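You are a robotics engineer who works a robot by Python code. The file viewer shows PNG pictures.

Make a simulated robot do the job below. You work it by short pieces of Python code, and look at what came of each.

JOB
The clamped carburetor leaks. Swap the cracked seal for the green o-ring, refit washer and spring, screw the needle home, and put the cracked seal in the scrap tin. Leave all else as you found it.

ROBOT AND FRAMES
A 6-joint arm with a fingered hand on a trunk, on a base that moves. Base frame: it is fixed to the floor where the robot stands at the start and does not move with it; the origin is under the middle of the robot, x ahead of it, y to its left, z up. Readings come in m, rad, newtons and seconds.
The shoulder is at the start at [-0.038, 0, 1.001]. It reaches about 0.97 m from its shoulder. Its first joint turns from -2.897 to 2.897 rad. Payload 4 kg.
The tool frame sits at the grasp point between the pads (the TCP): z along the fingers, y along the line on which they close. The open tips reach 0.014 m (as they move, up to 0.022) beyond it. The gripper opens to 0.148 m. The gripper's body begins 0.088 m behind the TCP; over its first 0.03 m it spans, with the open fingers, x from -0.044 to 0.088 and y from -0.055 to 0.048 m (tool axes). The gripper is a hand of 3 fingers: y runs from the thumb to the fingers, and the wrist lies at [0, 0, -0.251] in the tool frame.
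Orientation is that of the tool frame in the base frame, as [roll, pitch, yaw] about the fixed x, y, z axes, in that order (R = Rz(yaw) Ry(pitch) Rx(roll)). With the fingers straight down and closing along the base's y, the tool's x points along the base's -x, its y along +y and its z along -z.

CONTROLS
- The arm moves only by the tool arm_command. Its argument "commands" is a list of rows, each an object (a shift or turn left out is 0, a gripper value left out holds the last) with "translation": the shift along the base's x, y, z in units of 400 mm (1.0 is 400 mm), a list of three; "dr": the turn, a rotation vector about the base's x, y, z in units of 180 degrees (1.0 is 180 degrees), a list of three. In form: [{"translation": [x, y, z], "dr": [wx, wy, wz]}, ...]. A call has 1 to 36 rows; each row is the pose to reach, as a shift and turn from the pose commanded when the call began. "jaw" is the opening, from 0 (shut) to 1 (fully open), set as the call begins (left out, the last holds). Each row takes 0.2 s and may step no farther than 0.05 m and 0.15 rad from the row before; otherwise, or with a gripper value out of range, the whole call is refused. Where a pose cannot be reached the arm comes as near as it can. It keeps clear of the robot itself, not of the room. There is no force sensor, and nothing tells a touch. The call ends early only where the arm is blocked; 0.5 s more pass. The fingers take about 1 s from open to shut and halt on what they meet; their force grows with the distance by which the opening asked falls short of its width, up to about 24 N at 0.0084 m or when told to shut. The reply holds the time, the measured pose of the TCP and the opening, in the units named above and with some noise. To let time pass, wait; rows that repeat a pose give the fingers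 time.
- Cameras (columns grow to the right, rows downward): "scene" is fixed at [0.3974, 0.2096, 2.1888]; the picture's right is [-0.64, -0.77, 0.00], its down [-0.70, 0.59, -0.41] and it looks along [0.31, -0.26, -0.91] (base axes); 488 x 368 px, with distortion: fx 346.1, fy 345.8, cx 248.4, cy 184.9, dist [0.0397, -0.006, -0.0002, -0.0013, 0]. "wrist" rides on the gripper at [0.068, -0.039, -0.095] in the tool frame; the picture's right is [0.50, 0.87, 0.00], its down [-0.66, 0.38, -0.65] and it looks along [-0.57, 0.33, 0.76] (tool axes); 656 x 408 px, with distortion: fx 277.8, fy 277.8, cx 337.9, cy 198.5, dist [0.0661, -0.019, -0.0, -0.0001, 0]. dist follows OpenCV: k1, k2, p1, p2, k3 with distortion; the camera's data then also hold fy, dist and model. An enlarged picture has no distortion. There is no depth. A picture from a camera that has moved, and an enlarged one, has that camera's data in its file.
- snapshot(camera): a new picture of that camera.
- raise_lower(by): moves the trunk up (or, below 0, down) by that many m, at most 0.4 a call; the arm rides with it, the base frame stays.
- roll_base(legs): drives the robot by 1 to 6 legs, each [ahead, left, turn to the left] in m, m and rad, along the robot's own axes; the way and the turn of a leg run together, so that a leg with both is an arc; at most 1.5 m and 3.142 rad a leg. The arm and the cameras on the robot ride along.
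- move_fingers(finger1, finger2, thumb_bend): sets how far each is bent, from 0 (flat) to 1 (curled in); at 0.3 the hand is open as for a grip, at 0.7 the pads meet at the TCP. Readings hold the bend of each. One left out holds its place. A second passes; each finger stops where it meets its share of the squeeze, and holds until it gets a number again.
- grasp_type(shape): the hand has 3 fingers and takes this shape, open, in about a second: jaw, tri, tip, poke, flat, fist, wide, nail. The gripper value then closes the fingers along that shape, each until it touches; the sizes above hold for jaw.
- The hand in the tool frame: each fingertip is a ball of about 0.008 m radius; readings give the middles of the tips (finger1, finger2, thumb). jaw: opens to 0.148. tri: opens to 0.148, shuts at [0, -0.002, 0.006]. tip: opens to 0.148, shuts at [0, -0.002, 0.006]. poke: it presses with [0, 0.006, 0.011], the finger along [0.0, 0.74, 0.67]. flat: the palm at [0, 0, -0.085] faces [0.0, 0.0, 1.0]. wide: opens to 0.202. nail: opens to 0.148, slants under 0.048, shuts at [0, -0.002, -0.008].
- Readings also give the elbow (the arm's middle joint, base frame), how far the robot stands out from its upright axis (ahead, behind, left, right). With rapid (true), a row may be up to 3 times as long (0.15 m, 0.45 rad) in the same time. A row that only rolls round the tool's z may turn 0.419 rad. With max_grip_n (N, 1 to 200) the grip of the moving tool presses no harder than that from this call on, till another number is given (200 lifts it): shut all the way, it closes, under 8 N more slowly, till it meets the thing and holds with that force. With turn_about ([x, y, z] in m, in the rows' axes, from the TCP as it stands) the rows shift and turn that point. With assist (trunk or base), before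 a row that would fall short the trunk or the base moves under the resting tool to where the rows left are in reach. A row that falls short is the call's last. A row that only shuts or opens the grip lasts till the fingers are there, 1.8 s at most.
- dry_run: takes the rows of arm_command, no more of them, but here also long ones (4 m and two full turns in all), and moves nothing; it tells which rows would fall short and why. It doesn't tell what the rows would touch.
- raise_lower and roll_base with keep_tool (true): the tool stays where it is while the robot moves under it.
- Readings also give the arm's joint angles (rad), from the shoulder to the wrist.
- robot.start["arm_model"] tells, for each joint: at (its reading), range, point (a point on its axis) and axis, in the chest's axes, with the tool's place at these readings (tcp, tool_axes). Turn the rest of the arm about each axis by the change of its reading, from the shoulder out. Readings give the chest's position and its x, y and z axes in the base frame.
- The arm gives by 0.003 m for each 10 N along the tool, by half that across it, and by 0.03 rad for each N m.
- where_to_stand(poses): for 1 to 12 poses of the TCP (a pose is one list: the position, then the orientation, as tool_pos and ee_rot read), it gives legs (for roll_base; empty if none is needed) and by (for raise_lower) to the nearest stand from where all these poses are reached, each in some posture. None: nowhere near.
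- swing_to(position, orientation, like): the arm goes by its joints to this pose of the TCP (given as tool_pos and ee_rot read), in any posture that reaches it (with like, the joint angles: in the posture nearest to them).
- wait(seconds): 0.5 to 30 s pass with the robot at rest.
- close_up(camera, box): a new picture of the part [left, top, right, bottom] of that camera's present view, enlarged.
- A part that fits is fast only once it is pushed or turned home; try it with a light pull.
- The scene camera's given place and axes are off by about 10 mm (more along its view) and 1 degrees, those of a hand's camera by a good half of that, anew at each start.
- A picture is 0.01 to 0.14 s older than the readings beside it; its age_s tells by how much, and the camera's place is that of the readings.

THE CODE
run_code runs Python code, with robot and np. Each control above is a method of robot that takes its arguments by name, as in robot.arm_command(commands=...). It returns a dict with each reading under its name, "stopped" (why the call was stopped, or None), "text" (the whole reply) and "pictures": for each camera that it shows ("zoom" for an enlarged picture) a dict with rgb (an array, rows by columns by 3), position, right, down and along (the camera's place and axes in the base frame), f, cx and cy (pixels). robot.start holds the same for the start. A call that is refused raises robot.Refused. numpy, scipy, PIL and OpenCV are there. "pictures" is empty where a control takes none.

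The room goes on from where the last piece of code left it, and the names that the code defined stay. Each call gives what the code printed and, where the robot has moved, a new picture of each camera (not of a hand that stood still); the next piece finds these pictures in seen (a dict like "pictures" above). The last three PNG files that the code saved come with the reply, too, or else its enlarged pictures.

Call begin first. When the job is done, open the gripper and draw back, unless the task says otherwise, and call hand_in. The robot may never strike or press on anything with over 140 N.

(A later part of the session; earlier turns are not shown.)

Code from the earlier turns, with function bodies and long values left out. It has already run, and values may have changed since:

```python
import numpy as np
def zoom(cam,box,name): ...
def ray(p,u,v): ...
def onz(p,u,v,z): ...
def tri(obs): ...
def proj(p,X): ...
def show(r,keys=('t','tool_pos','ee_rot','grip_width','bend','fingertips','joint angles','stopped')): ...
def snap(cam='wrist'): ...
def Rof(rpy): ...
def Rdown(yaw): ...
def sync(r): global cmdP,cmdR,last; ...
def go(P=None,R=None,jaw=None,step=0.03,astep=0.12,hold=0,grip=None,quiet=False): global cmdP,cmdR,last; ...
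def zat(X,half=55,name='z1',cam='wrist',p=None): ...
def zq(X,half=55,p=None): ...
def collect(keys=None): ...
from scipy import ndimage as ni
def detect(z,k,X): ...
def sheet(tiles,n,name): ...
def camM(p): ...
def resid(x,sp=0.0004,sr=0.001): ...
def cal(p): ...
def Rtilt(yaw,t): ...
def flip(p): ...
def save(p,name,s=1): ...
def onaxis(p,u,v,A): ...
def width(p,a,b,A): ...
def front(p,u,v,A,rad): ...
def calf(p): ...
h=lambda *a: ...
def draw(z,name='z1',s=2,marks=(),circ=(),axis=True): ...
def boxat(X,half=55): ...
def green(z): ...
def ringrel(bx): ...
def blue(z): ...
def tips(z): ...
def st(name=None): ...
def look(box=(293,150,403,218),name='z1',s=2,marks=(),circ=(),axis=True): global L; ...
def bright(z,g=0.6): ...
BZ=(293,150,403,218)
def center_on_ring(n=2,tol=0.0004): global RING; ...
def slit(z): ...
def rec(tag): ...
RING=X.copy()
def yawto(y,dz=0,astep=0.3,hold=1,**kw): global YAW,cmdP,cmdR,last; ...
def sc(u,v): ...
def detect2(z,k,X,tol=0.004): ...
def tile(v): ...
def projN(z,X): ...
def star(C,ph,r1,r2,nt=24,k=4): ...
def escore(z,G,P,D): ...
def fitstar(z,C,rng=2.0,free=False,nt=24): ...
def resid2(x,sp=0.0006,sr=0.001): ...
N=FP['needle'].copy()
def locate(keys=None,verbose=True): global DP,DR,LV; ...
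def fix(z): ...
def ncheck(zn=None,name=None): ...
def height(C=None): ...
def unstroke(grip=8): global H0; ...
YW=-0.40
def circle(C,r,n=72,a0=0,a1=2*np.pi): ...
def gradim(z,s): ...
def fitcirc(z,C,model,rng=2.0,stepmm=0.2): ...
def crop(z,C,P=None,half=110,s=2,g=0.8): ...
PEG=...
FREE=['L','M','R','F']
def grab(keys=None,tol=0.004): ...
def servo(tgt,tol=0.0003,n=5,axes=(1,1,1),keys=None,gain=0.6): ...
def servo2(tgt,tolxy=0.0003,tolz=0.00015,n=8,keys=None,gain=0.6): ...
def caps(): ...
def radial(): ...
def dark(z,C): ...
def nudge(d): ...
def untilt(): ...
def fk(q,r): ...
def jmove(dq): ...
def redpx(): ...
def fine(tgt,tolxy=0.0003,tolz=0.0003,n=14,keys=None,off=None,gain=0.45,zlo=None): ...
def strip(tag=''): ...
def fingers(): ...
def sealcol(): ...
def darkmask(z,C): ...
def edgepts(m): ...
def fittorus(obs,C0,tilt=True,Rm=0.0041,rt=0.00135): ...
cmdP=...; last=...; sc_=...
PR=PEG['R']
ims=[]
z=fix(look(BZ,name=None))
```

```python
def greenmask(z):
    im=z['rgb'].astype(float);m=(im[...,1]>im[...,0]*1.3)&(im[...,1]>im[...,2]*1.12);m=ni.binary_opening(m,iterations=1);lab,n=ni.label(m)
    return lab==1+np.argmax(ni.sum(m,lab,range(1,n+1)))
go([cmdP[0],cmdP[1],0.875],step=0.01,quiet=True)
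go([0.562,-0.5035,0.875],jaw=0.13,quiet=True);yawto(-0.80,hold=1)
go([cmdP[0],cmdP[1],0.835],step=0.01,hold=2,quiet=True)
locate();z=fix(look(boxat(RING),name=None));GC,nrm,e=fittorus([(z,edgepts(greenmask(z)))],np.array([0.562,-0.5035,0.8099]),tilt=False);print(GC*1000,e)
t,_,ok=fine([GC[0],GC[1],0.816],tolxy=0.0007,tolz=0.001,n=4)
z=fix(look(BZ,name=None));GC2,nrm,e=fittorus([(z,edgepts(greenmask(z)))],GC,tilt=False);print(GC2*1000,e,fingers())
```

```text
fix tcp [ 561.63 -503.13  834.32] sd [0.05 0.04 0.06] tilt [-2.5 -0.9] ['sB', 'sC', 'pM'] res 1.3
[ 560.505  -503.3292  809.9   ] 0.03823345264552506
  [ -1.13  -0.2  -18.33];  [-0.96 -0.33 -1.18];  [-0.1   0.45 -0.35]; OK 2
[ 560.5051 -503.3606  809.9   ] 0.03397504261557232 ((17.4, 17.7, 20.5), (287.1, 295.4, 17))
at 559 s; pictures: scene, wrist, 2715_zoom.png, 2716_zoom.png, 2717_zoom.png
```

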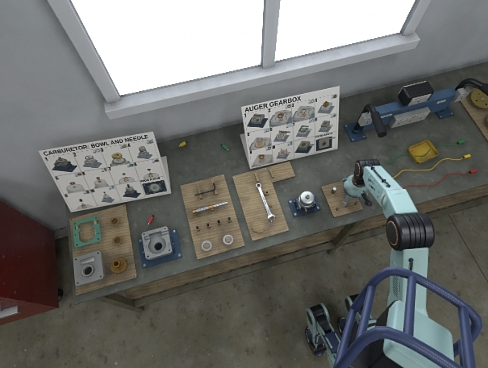

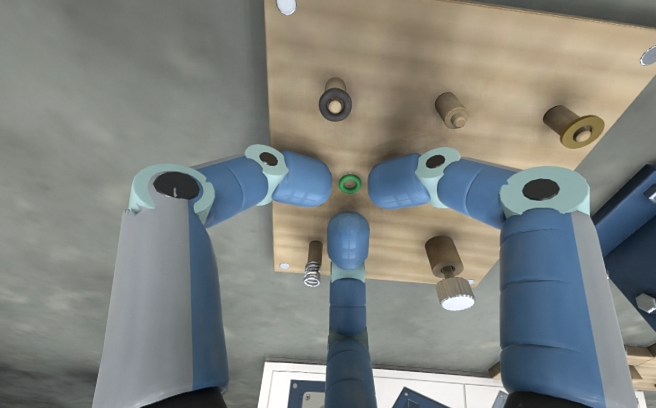

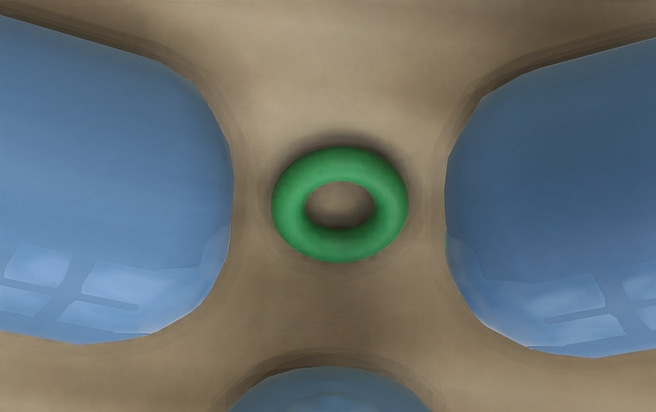

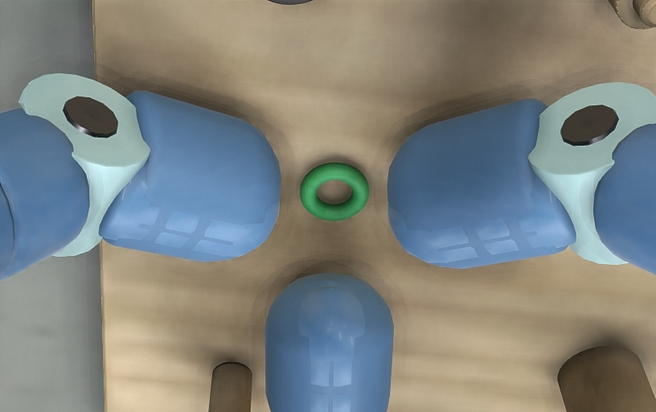

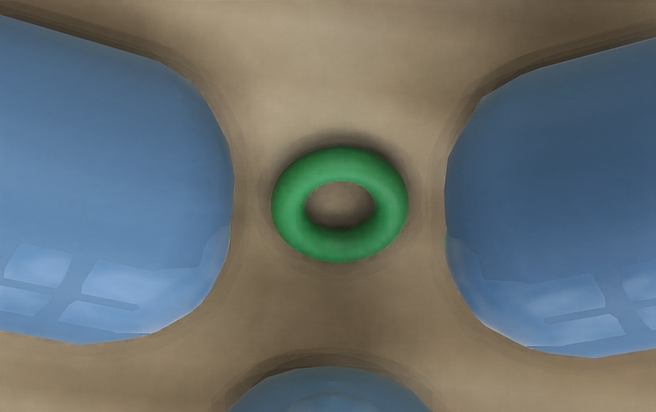

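```python
def gcol():
    z=look(BZ,name=None);return slit(z)
go(cmdP-[0,0,0.0045],step=0.002,hold=1,quiet=True)
for i in range(6):
    t,_=locate(verbose=False);print(round(cmdP[2]*1000,1),np.round((t-GC)*1000,2),gcol())
    if i==0: c0=cmdP[2]-t[2]
    if t[2]-(cmdP[2]-c0)>0.0014: break
    go(cmdP-[0,0,0.001],step=0.0005,hold=1,quiet=True)
ims=[];strip('open')
go(jaw=0.0,grip=5,hold=4,quiet=True);print(last['grip_width'],gcol(),fingers());strip('shut')
go(cmdP+[0,0,0.006],step=0.0015,hold=1,quiet=True);print(last['grip_width'],gcol(),fingers());strip('up');locate()
sheet(ims,3,'a')
```

```text
812.2 [-0.04 -0.31  2.19] ((251, 399), [111, 146, 192, 228])
811.2 [ 0.13 -0.33  1.2 ] ((251, 399), [105, 140, 186, 222])
810.2 [-0.57  0.25  0.34] ((251, 399), [89, 124, 170, 207])
809.2 [-0.5   0.01 -0.41] ((251, 399), [84, 119, 165, 202])
808.2 [-0.12  0.45 -0.68] ((251, 399), [84, 119, 166, 203])
807.2 [ 0.    0.62 -1.09] ((251, 399), [81, 117, 164, 200])
0.0071 ((296, 330), [85, 112, 159, 195]) ((11.2, 11.0, 14.8), (270.1, 268.4, 66))
0.0064 ((304, 322), [90, 118, 163, 199]) ((10.6, 10.5, 14.8), (268.0, 266.0, 66))
  fix tcp [ 560.88 -502.89  812.7 ] sd [0.09 0.03 0.13] tilt [-1.2 -0.6] ['sC', 'pM'] res 0.3
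at 566 s; pictures: scene, wrist, a.png
```

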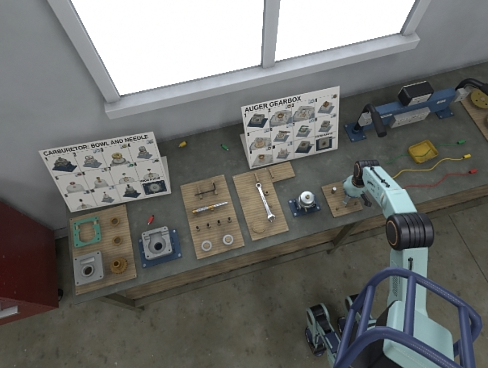

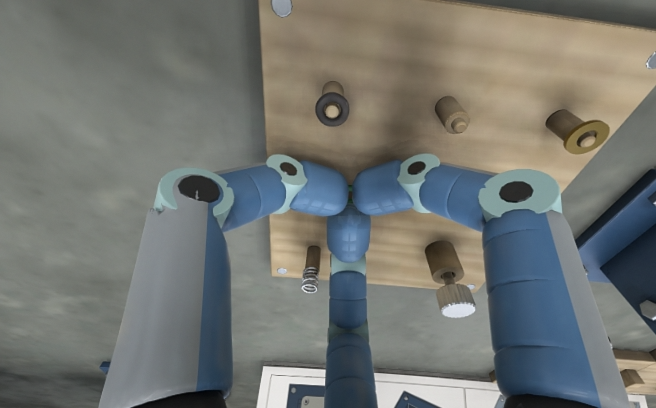

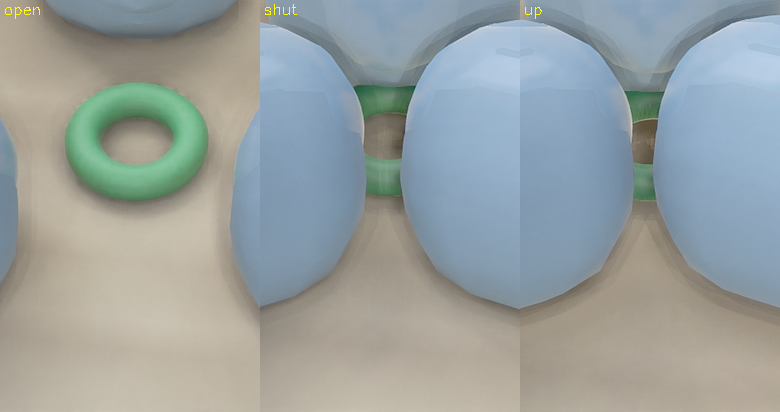

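```python
ims=[]
go([cmdP[0],cmdP[1],0.86],step=0.01,quiet=True)
go([0.59,-0.44,0.92],step=0.02,quiet=True)
go([N[0],N[1]-0.0002,0.92],step=0.02,quiet=True)
go([cmdP[0],cmdP[1],0.910],step=0.005,hold=1,quiet=True);print(last['t'],gcol());strip('over')
def inhand(along,right,zt=0.0):
    """offset in the tool frame: along = away from the camera, right = right in the upright picture"""
    return np.array([-0.866,0.5,0])*along+np.array([-0.5,-0.866,0])*right+np.array([0,0,zt])
if gcol()!='closed':
    t,_,ok=fine([N[0],N[1],0.9065],tolxy=0.0003,tolz=0.0005,n=10,off=inhand(0.00035,0.0001));print(last['t'],gcol(),fingers());strip('at')
    z=fix(look(BZ,name=None));draw(bright(z,0.6),'z1',circ=[(np.array([N[0],N[1],0.90435]),0.007)])
sheet(ims,2,'a')
```

```text
571.1 ((306, 324), [93, 121, 165, 202])
  [-0.29  0.22 -3.48];  [-0.03  0.36 -0.38];  [-0.11  0.42 -0.55];  [-0.02 -0.49 -0.61];  [ 0.08 -0.42  0.5 ];  [ 0.02 -0.4   0.56];  [ 0.03 -0.38  0.51];  [-0.37  0.73 -0.28];  [ 0.18  0.11 -0.07]; OK 5
575.4 ((306, 324), [94, 122, 166, 203]) ((10.4, 10.5, 11.4), (266.0, 266.8, 95))
at 575 s; pictures: scene, wrist, z1.png, a.png
```

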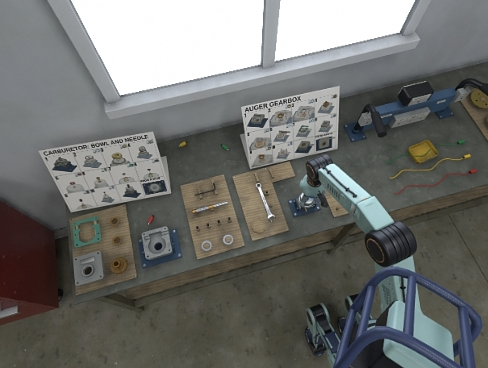

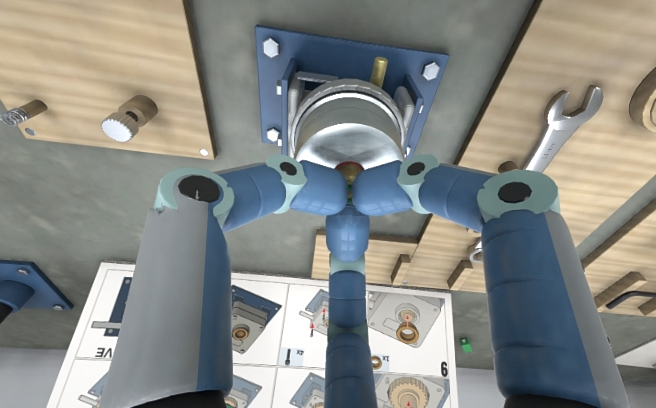

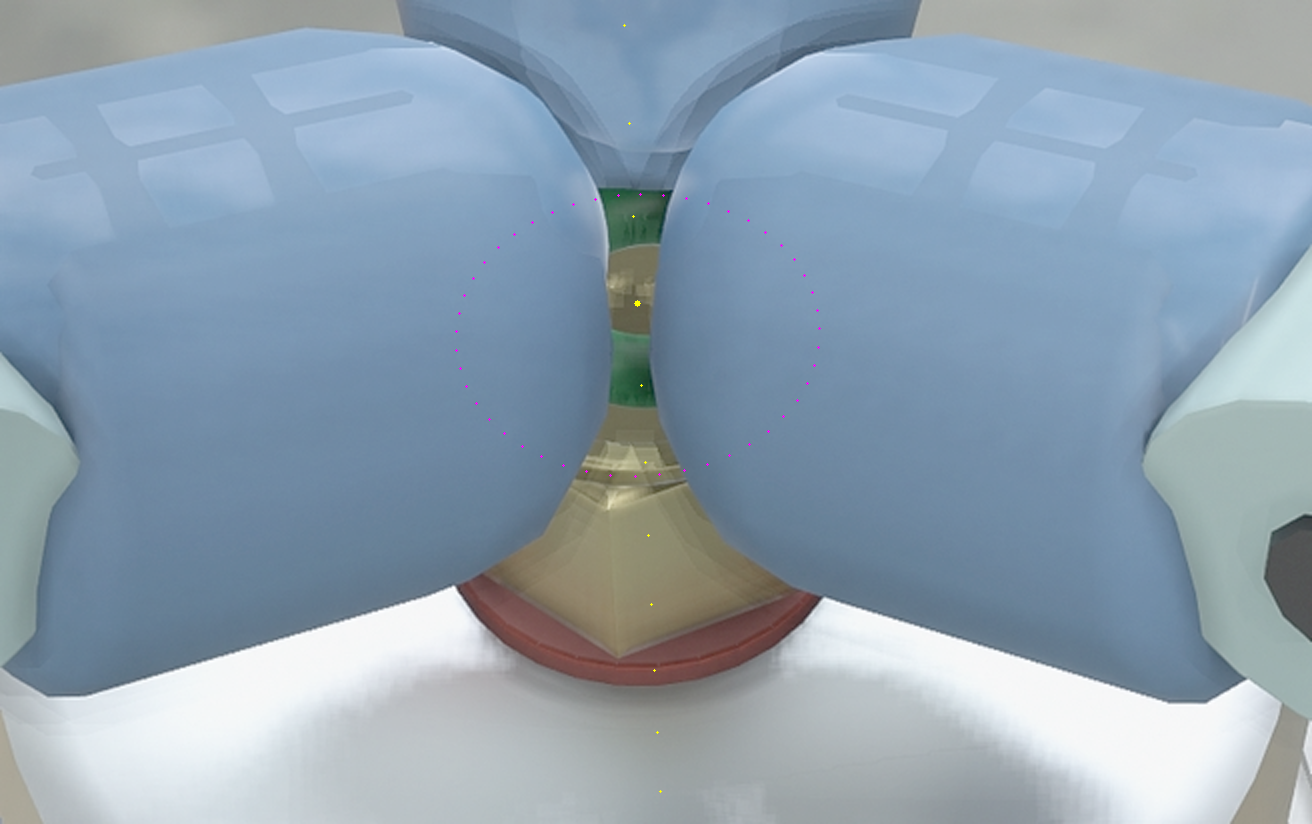

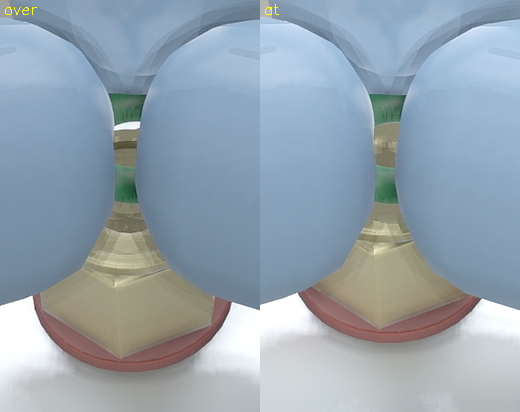

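```python
ims=[]
t,_,ok=fine([N[0],N[1],0.9060],tolxy=0.0003,tolz=0.00045,n=14,off=inhand(0.00005,0.00053));print(last['t'],gcol(),fingers());strip('at')
if ok:
    go(jaw=0.12,hold=3,quiet=True);strip('open')
    go(cmdP+[0,0,0.008],step=0.002,hold=1,quiet=True);locate();z=fix(look(BZ,name=None));SEAT=np.array([N[0],N[1],0.9046])
    print(fittorus([(z,edgepts(greenmask(z)))],SEAT));draw(bright(z,0.7),'z1',circ=[(SEAT,0.0041)])
sheet(ims,2,'a')
```

```text
[ 0.58  0.45 -0.58];  [0.59 0.46 0.61];  [ 0.54  0.49 -0.33];  [ 0.61  0.46 -0.49];  [-0.17 -0.29 -0.53];  [-0.08 -0.23 -0.53];  [ 0.56  0.33 -0.41];  [-0.11 -0.32 -0.43];  [-0.04 -0.31 -0.42];  [-0.6  -0.89 -0.52];  [-0.1  -0.46 -0.33];  [ 0.1  -0.22  0.63];  [ 0.06 -0.21  0.57];  [-0.81  0.43 -0.39]; NOT within tolerance 5
582.3 ((306, 327), [99, 127, 170, 207]) ((10.6, 10.8, 10.9), (268.8, 267.7, 100))
at 582 s; pictures: scene, wrist, a.png
```

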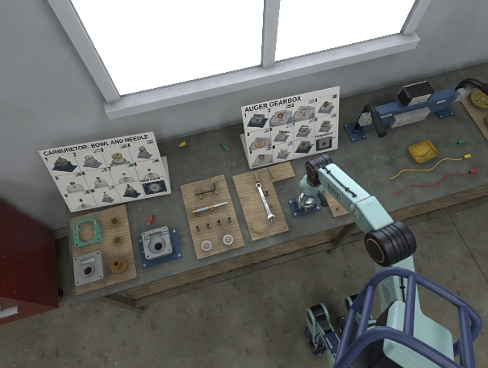

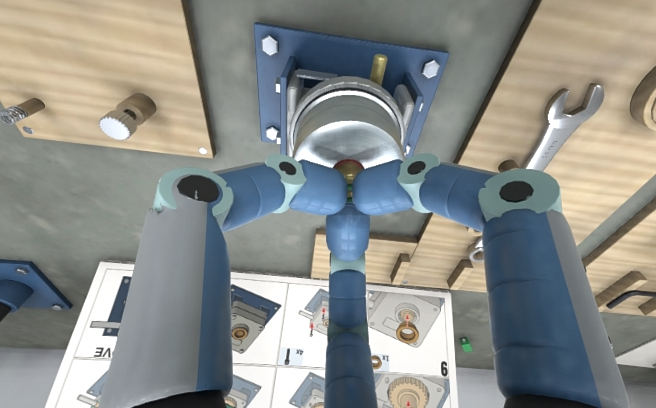

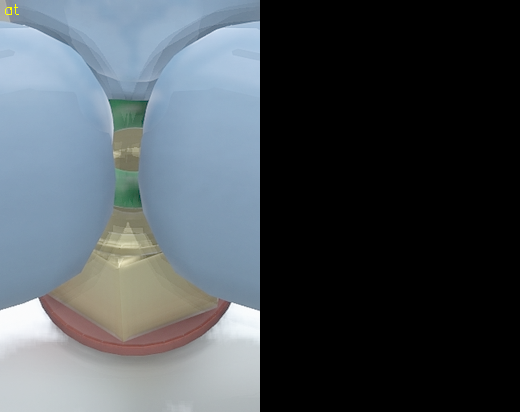

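```python
ims=[]
t,_,ok=fine([N[0],N[1],0.9059],tolxy=0.00036,tolz=0.00075,n=14,off=inhand(-0.0003,0.0005));print(last['t'],gcol(),fingers());strip('at')
SEAT=np.array([N[0],N[1],0.9046])
if ok:
    go(jaw=0.12,hold=3,quiet=True);strip('open')
    go(cmdP+[0,0,0.008],step=0.002,hold=1,quiet=True);locate();z=fix(look(BZ,name=None))
    print(fittorus([(z,edgepts(greenmask(z)))],SEAT));draw(bright(z,0.7),'z1',circ=[(SEAT,0.0041)])
sheet(ims,2,'a')
```

```text
[-0.44  0.32 -0.49];  [-0.27  0.06 -0.42]; OK 5
582.7 ((305, 327), [99, 127, 170, 207]) ((10.6, 10.8, 10.9), (268.7, 267.6, 100))
  fix tcp [ 654.35 -329.45  913.53] sd [0.09 0.11 0.14] tilt [-1.3 -1.3] ['hA', 'hB', 'sC', 'sD', 'sY'] res 0.7
(array([ 0.6549, -0.3294,  0.9046]), array([-0.0398,  0.1097,  0.9932]), np.float64(0.06688227237071714))
at 586 s; pictures: scene, wrist, z1.png, a.png
```

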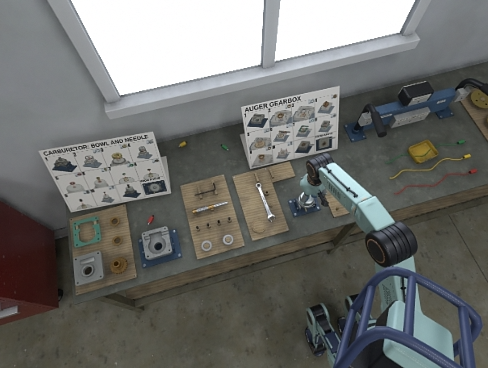

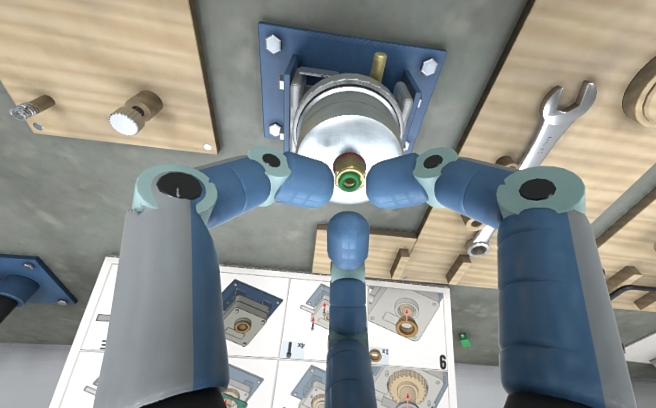

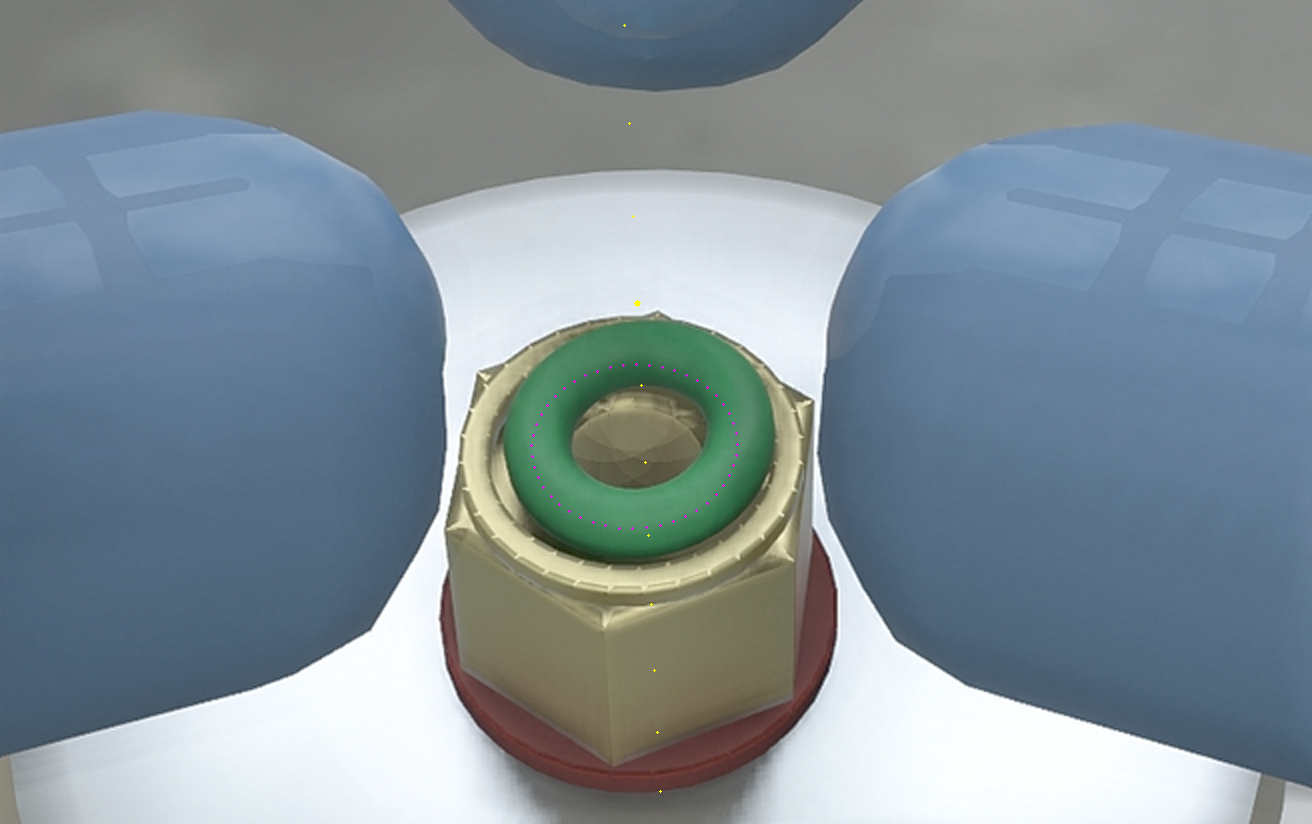

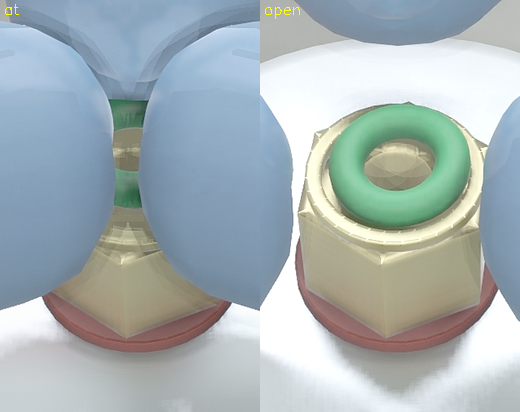

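```python
ims=[]
go(jaw=0.025,hold=5,quiet=True);print(fingers())
t,_,ok=fine([N[0],N[1],0.9095],tolxy=0.0005,tolz=0.0006,n=6)
c0=cmdP[2]-t[2]
for i in range(5):
    go(cmdP-[0,0,0.0008],step=0.0004,hold=1,quiet=True);t,_=locate(verbose=False);print(round((cmdP[2]-c0)*1000,1),np.round((t-SEAT)*1000,2))
    if t[2]<0.9066 or t[2]-(cmdP[2]-c0)>0.0011: break
go(cmdP+[0,0,0.008],step=0.002,hold=1,quiet=True);go(jaw=0.16,hold=3,quiet=True)
locate();z=fix(look(BZ,name=None));print(fittorus([(z,edgepts(greenmask(z)))],SEAT));draw(bright(z,0.7),'z1',circ=[(SEAT,0.0041)]);
```

```text
((10.1, 10.0, 9.5), (266.9, 265.6, 112))
  [ 0.13  0.29 -4.11];  [-0.03  0.37 -0.63];  [ 0.07  0.41 -0.64];  [0.1  0.33 0.14]; OK 5
908.6 [-0.05 -0.38  4.61]
907.8 [0.5  0.25 3.12]
907.0 [0.7  0.35 2.53]
906.2 [0.68 0.42 2.55]
905.4 [0.28 0.24 2.33]
  fix tcp [ 654.56 -328.9   913.32] sd [0.09 0.1  0.14] tilt [-2.  -0.5] ['hA', 'hB', 'sC', 'sD', 'sY'] res 0.9
(array([ 0.6546, -0.329 ,  0.9046]), array([ 0.0167, -0.0062,  0.9998]), np.float64(0.03342212336461903))
at 596 s; pictures: scene, wrist, z1.png
```

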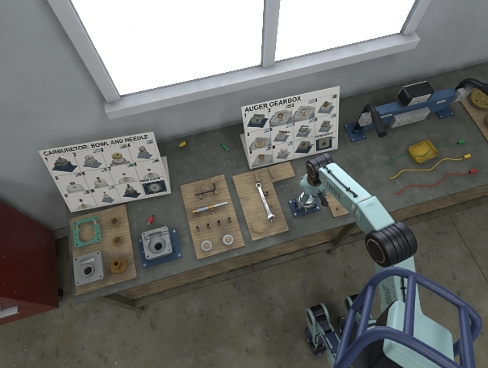

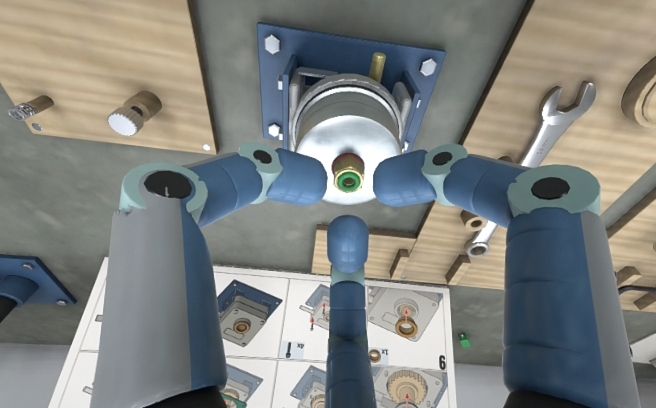

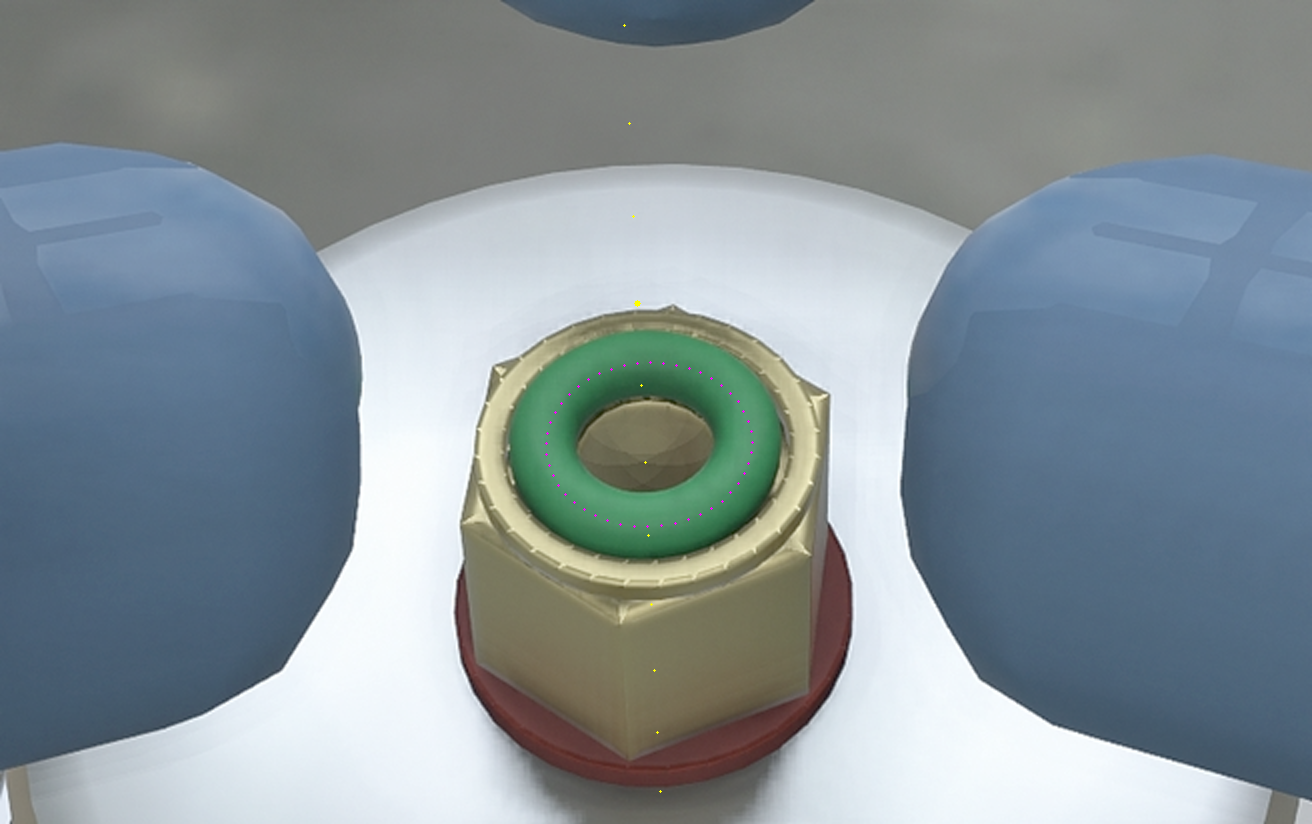

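```python
ob=[(z,edgepts(greenmask(z)))]
yawto(-2.2,hold=2);locate();z=fix(look(BZ,name=None));ob.append((z,edgepts(greenmask(z))))
C,nrm,e=fittorus(ob,SEAT);print('ring',C*1000,nrm,e);RC_=C.copy()
yawto(YW)
go([cmdP[0],cmdP[1],0.94],quiet=True);go([0.5502,-0.4198,0.94],quiet=True);go([cmdP[0],cmdP[1],0.835],jaw=0.12,step=0.02,hold=2,quiet=True)
locate();a=fix(look(BZ,name=None));WC,s_,Pp=fitcirc(a,np.array([0.5499,-0.4195,0.8241]),[(0,0.006,np.pi),(0,0.003,np.pi)],1.2);print('washer',WC*1000,s_)
go(jaw=0.10,hold=3,quiet=True)
t,_,ok=fine([WC[0],WC[1],0.8229],tolxy=0.00055,tolz=0.0003,n=14)
ims=[];strip('open')
if ok:
    go(jaw=0.0,grip=2,hold=4,quiet=True);print(fingers());locate();zW0=fix(look(BZ,name=None));draw(bright(zW0,0.6),'z1',circ=[(WC,0.006),(WC,0.003)]);strip('shut')
sheet(ims,2,'a')
```

```text
fix tcp [ 654.7  -329.32  913.3 ] sd [0.18 0.14 0.31] tilt [-5.   1.5] ['hD', 'sA'] res 0.2
ring [ 654.3465 -328.9274  904.9008] [ 0.0167 -0.016   0.9997] 0.04183021860295566
  fix tcp [ 551.07 -418.82  835.26] sd [0.07 0.05 0.12] tilt [ 0.4 -0.2] ['sB', 'sD', 'sW'] res 0.5
washer [ 550.1491 -419.4488  824.1   ] 3.3488901268055673
  [ -1.02  -0.54 -12.75];  [-0.07 -0.62  0.19];  [-0.18 -0.42  0.31];  [ 0.37  0.37 -0.62];  [ 0.52  0.4  -0.72];  [0.61 0.45 0.32];  [0.63 0.42 0.55];  [-0.15 -0.48 -0.69];  [-0.09 -0.38 -0.7 ];  [-0.09 -0.39 -0.7 ];  [-1.01  0.2   0.5 ];  [0.43 0.44 0.28];  [0.03 0.27 0.45];  [0.06 0.29 0.44]; NOT within tolerance 2
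at 611 s; pictures: scene, wrist, a.png
```

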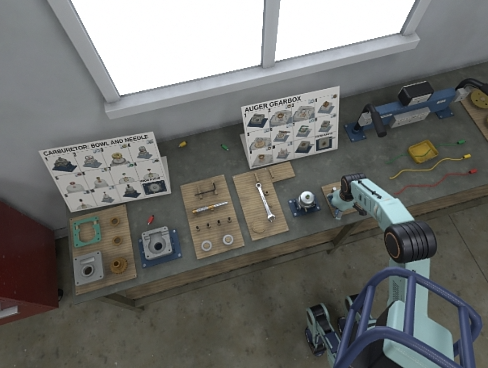

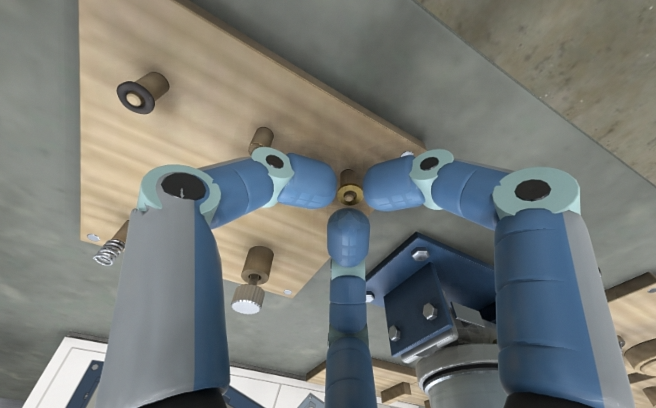

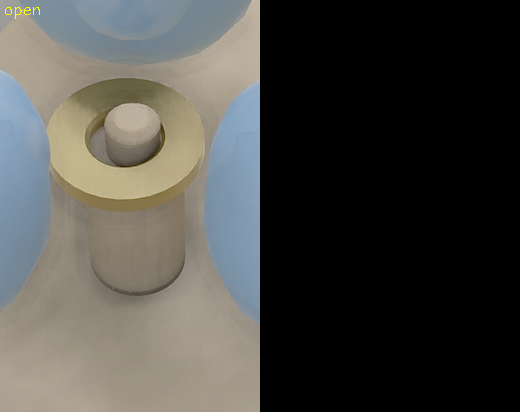

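```python
rng=np.random.default_rng(0)
def hit(tgt,tolxy,zlo,zhi,n=25,off=None,up=0.002):
    """repeat short approaches from above until the pose falls in the window (zlo, zhi relative to tgt)"""
    tgt=np.asarray(tgt);errs=[]
    for i in range(n):
        t,Rt=locate(verbose=False)
        if off is not None: t=t+Rt.apply(off)
        d=t-tgt;print(np.round(d*1000,2),end=';')
        if np.linalg.norm(d[:2])<tolxy and zlo<d[2]<zhi: print(' OK',len(LV['o']));return t,Rt,True
        errs.append(t-cmdP);b=np.mean(errs[-6:],0)
        c=tgt-b+rng.normal(0,0.00015,3)
        if i%3==2: go(c+[rng.normal(0,0.0005),rng.normal(0,0.0005),up],quiet=True)
        go(c,step=0.002,hold=1,quiet=True)
    print(' MISS');return t,Rt,False
t,_,ok=hit([WC[0],WC[1],0.8229],0.0006,-0.00015,0.0003)
ims=[];strip('open')
if ok:
    go(jaw=0.0,grip=2,hold=4,quiet=True);print(fingers());locate();zW0=fix(look(BZ,name=None));draw(bright(zW0,0.6),'z1',circ=[(WC,0.006),(WC,0.003)]);strip('shut')
sheet(ims,2,'a')
```

```text
[-0.07 -0.29 -0.44];[-0.13 -0.29  0.56];[-0.1  -0.3   0.55];[0.13 0.81 0.39];[-0.32  0.18  0.43];[-0.39  0.21 -0.28];[0.14 0.89 0.6 ];[ 0.22  0.92 -0.06];[ 0.33 -0.54 -0.51];[ 0.42 -0.47 -0.4 ];[ 0.43 -0.46 -0.54];[-0.41 -0.07 -0.52];[-0.08 -0.6   0.34];[-0.04 -0.43  0.21]; OK 2
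((11.3, 10.5, 13.5), (274.2, 268.5, 77))
  fix tcp [ 550.11 -419.87  823.21] sd [0.13 0.12 0.15] tilt [-0.5  0.5] ['sC', 'sD'] res 0.3
at 623 s; pictures: scene, wrist, z1.png, a.png
```

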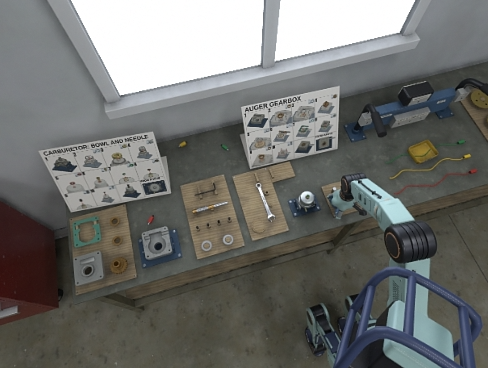

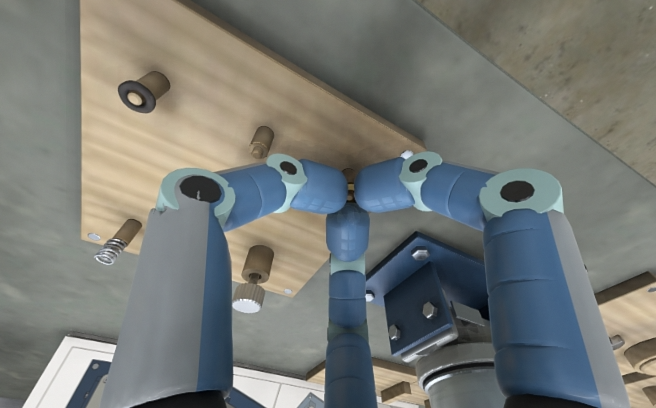

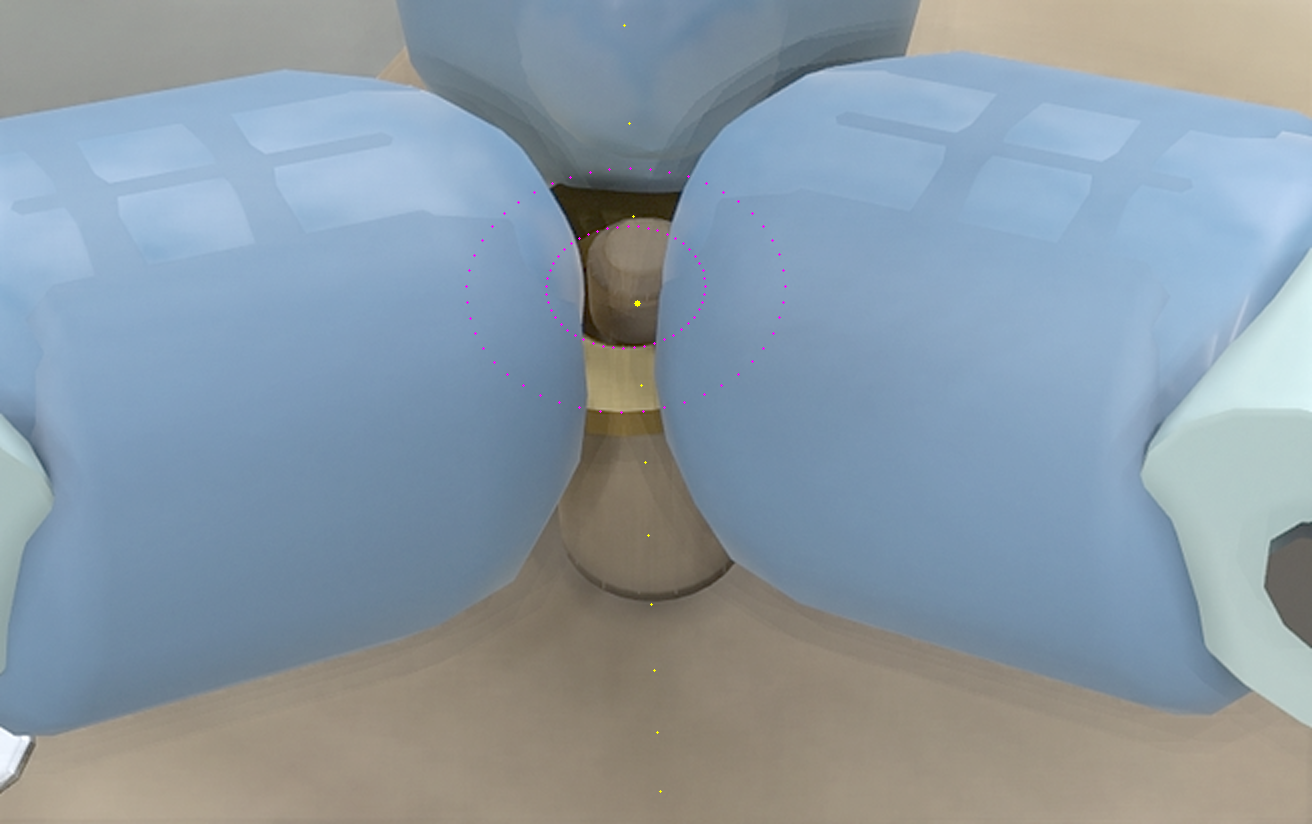

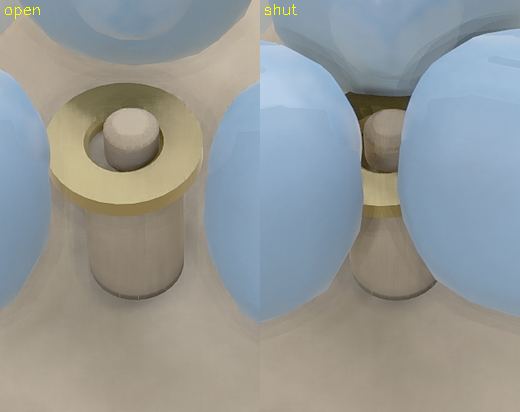

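```python
ims=[]
go(cmdP+[0,0,0.006],step=0.001,hold=1,quiet=True);f,e=fingers();print(f,e);strip('up')
if f is not None and np.mean(f[:2])>10.3:
    FREE.append('L')
    go([cmdP[0],cmdP[1],0.92],step=0.015,quiet=True)
    go([N[0],N[1],0.92],step=0.015,hold=1,quiet=True);print(fingers());locate()
    zh=fix(look(BZ,name=None));strip('over');draw(bright(zh,0.6),'z1')
sheet(ims,2,'a')
```

```text
(11.2, 10.5, 13.8) (273.9, 268.4, 75)
((11.2, 10.5, 11.3), (272.9, 267.8, 96))
  fix tcp [ 653.56 -328.46  919.75] sd [0.08 0.13 0.07] tilt [ 0.4 -2.3] ['hA', 'hB', 'hC', 'sD', 'sW', 'sX'] res 1.0
at 628 s; pictures: scene, wrist, z1.png, a.png
```

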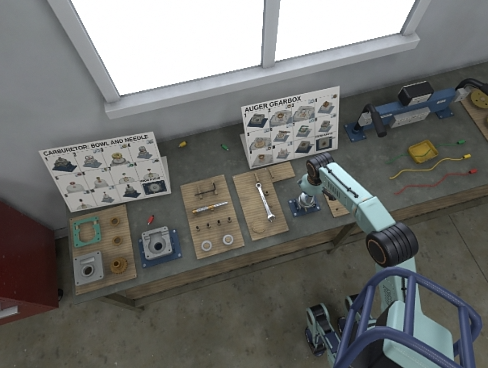

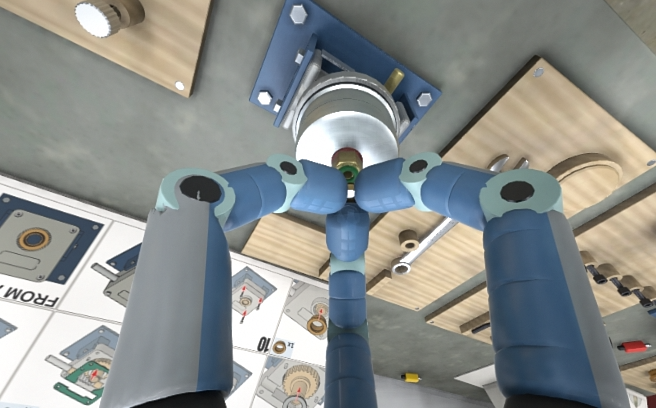

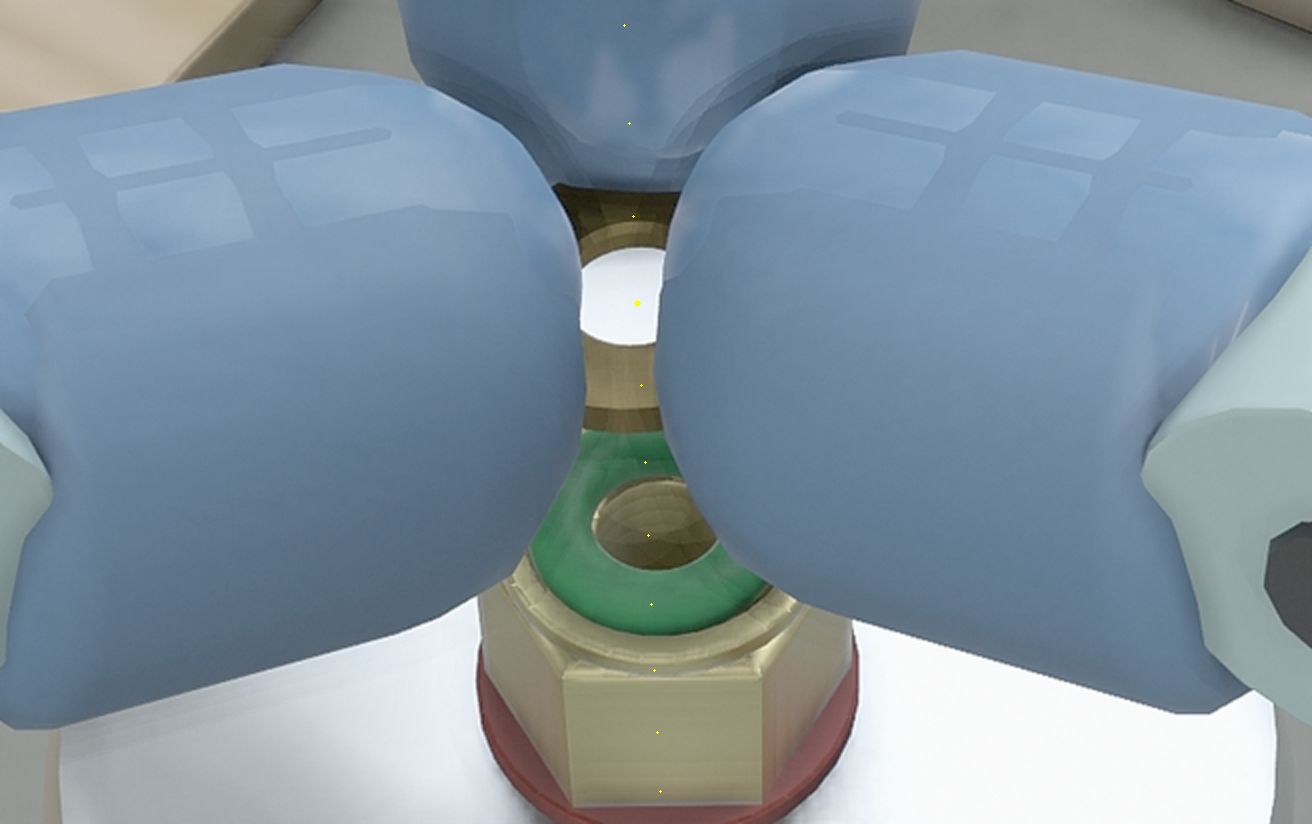

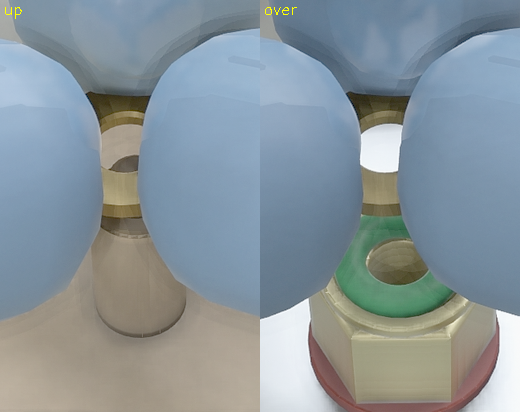

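```python
ims=[]
go(cmdP+[0.0006,-0.0005,-0.0105],step=0.003,hold=1,quiet=True)
t,_,ok=hit([N[0],N[1],0.9070],0.0003,-0.0006,0.0005,off=inhand(0.00015,0.0001),n=22);print(fingers());strip('at')
if ok:
    go(jaw=0.12,hold=3,quiet=True);strip('open')
    go(cmdP+[0,0,0.008],step=0.002,hold=1,quiet=True);locate();z=fix(look(BZ,name=None))
    C,s_,Pp=fitcirc(z,np.array([N[0],N[1],0.9076]),[(0,0.006,np.pi),(0,0.003,np.pi)],1.5);print('washer off',(C-N)*1000,s_);save(crop(z,C,Pp,150,g=0.7),'z1');WV=[(z,C)]
sheet(ims,2,'a')
```

```text
[ 0.4  -0.53  2.75];[ 1.29  0.42 -0.04];[ 0.72 -0.24 -0.  ];[ 0.68 -0.28 -0.13];[ 0.7  -0.27 -0.15];[ 0.08  0.16 -0.37]; OK 6
((11.3, 10.5, 11.6), (272.1, 267.8, 94))
  fix tcp [ 653.42 -328.24  914.26] sd [0.07 0.14 0.07] tilt [ 1.8 -1.7] ['hA', 'hB', 'hC', 'sD', 'sW', 'sX'] res 0.9
washer off [ -0.4636   0.6376 -21.7905] 3.997378730796348
at 636 s; pictures: scene, wrist, z1.png, a.png
```

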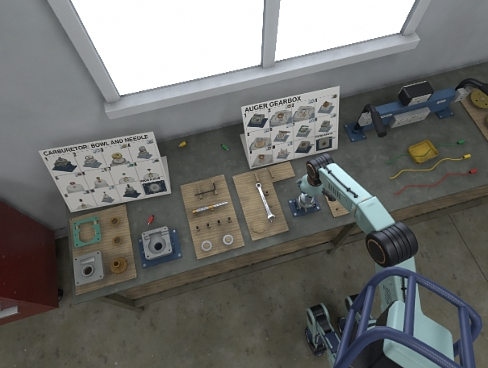

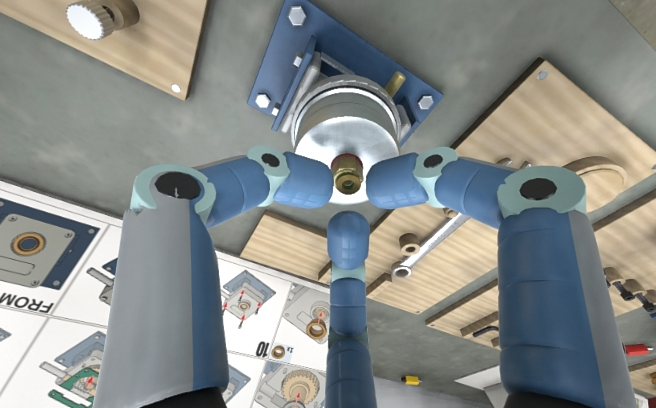

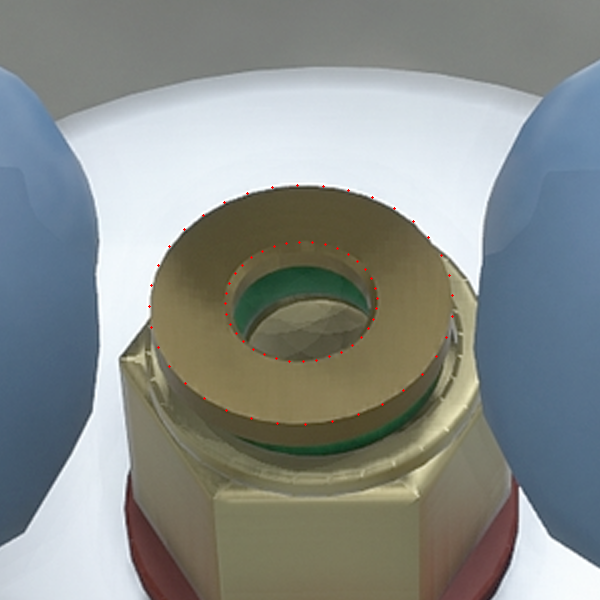

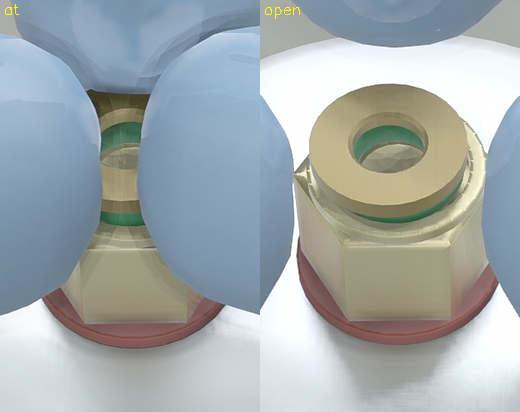

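```python
ims=[]
def washer():
    locate(verbose=False);z=fix(look(BZ,name=None))
    C,s_,Pp=fitcirc(z,np.array([N[0],N[1],0.9076]),[(0,0.006,np.pi),(0,0.003,np.pi)],1.5);print('washer off',np.round((C-N)[:2]*1000,2),round(s_,1));return C,z,Pp
go(cmdP+[0.0008,-0.0006,-0.0055],step=0.002,hold=1,quiet=True)
t,_,ok=hit([N[0]+0.0001,N[1]-0.0001,0.9064],0.00033,-0.0003,0.0003,n=24);strip('at')
if ok:
    go(jaw=0.0,grip=2,hold=4,quiet=True);print(fingers());strip('shut');locate()
    go(jaw=0.12,hold=3,quiet=True);strip('open');C,z,Pp=washer();save(crop(z,C,Pp,150,g=0.7),'z1')
sheet(ims,3,'a')
```

```text
[-0.11 -0.01  3.15];[-0.19  0.09 -0.57];[-0.1   0.02 -0.55];[ 0.14 -0.01  0.45];[-0.   -0.07  0.66];[ 0.5   0.44 -0.04];[-0.36 -0.42  0.54];[-0.33 -0.42  0.64];[-0.32 -0.44  0.66];[-0.29 -0.44  0.58];[-0.46 -0.34 -0.51];[-0.38 -0.33 -0.4 ];[ 0.05 -0.02 -0.59];[ 0.09  0.   -0.64];[ 0.12 -0.02 -0.58];[0.77 0.73 0.03];[ 0.76  0.71 -0.07];[ 0.79  0.7  -0.03];[ 0.1  -0.05 -0.12]; OK 6
((10.9, 11.1, 11.0), (273.7, 269.6, 99))
  fix tcp [ 654.75 -329.18  906.63] sd [0.06 0.11 0.07] tilt [ 1.3 -1.3] ['hA', 'hB', 'hC', 'sD', 'sW', 'sX'] res 0.9
washer off [ 0.08 -0.16] 4.8
at 654 s; pictures: scene, wrist, z1.png, a.png
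```

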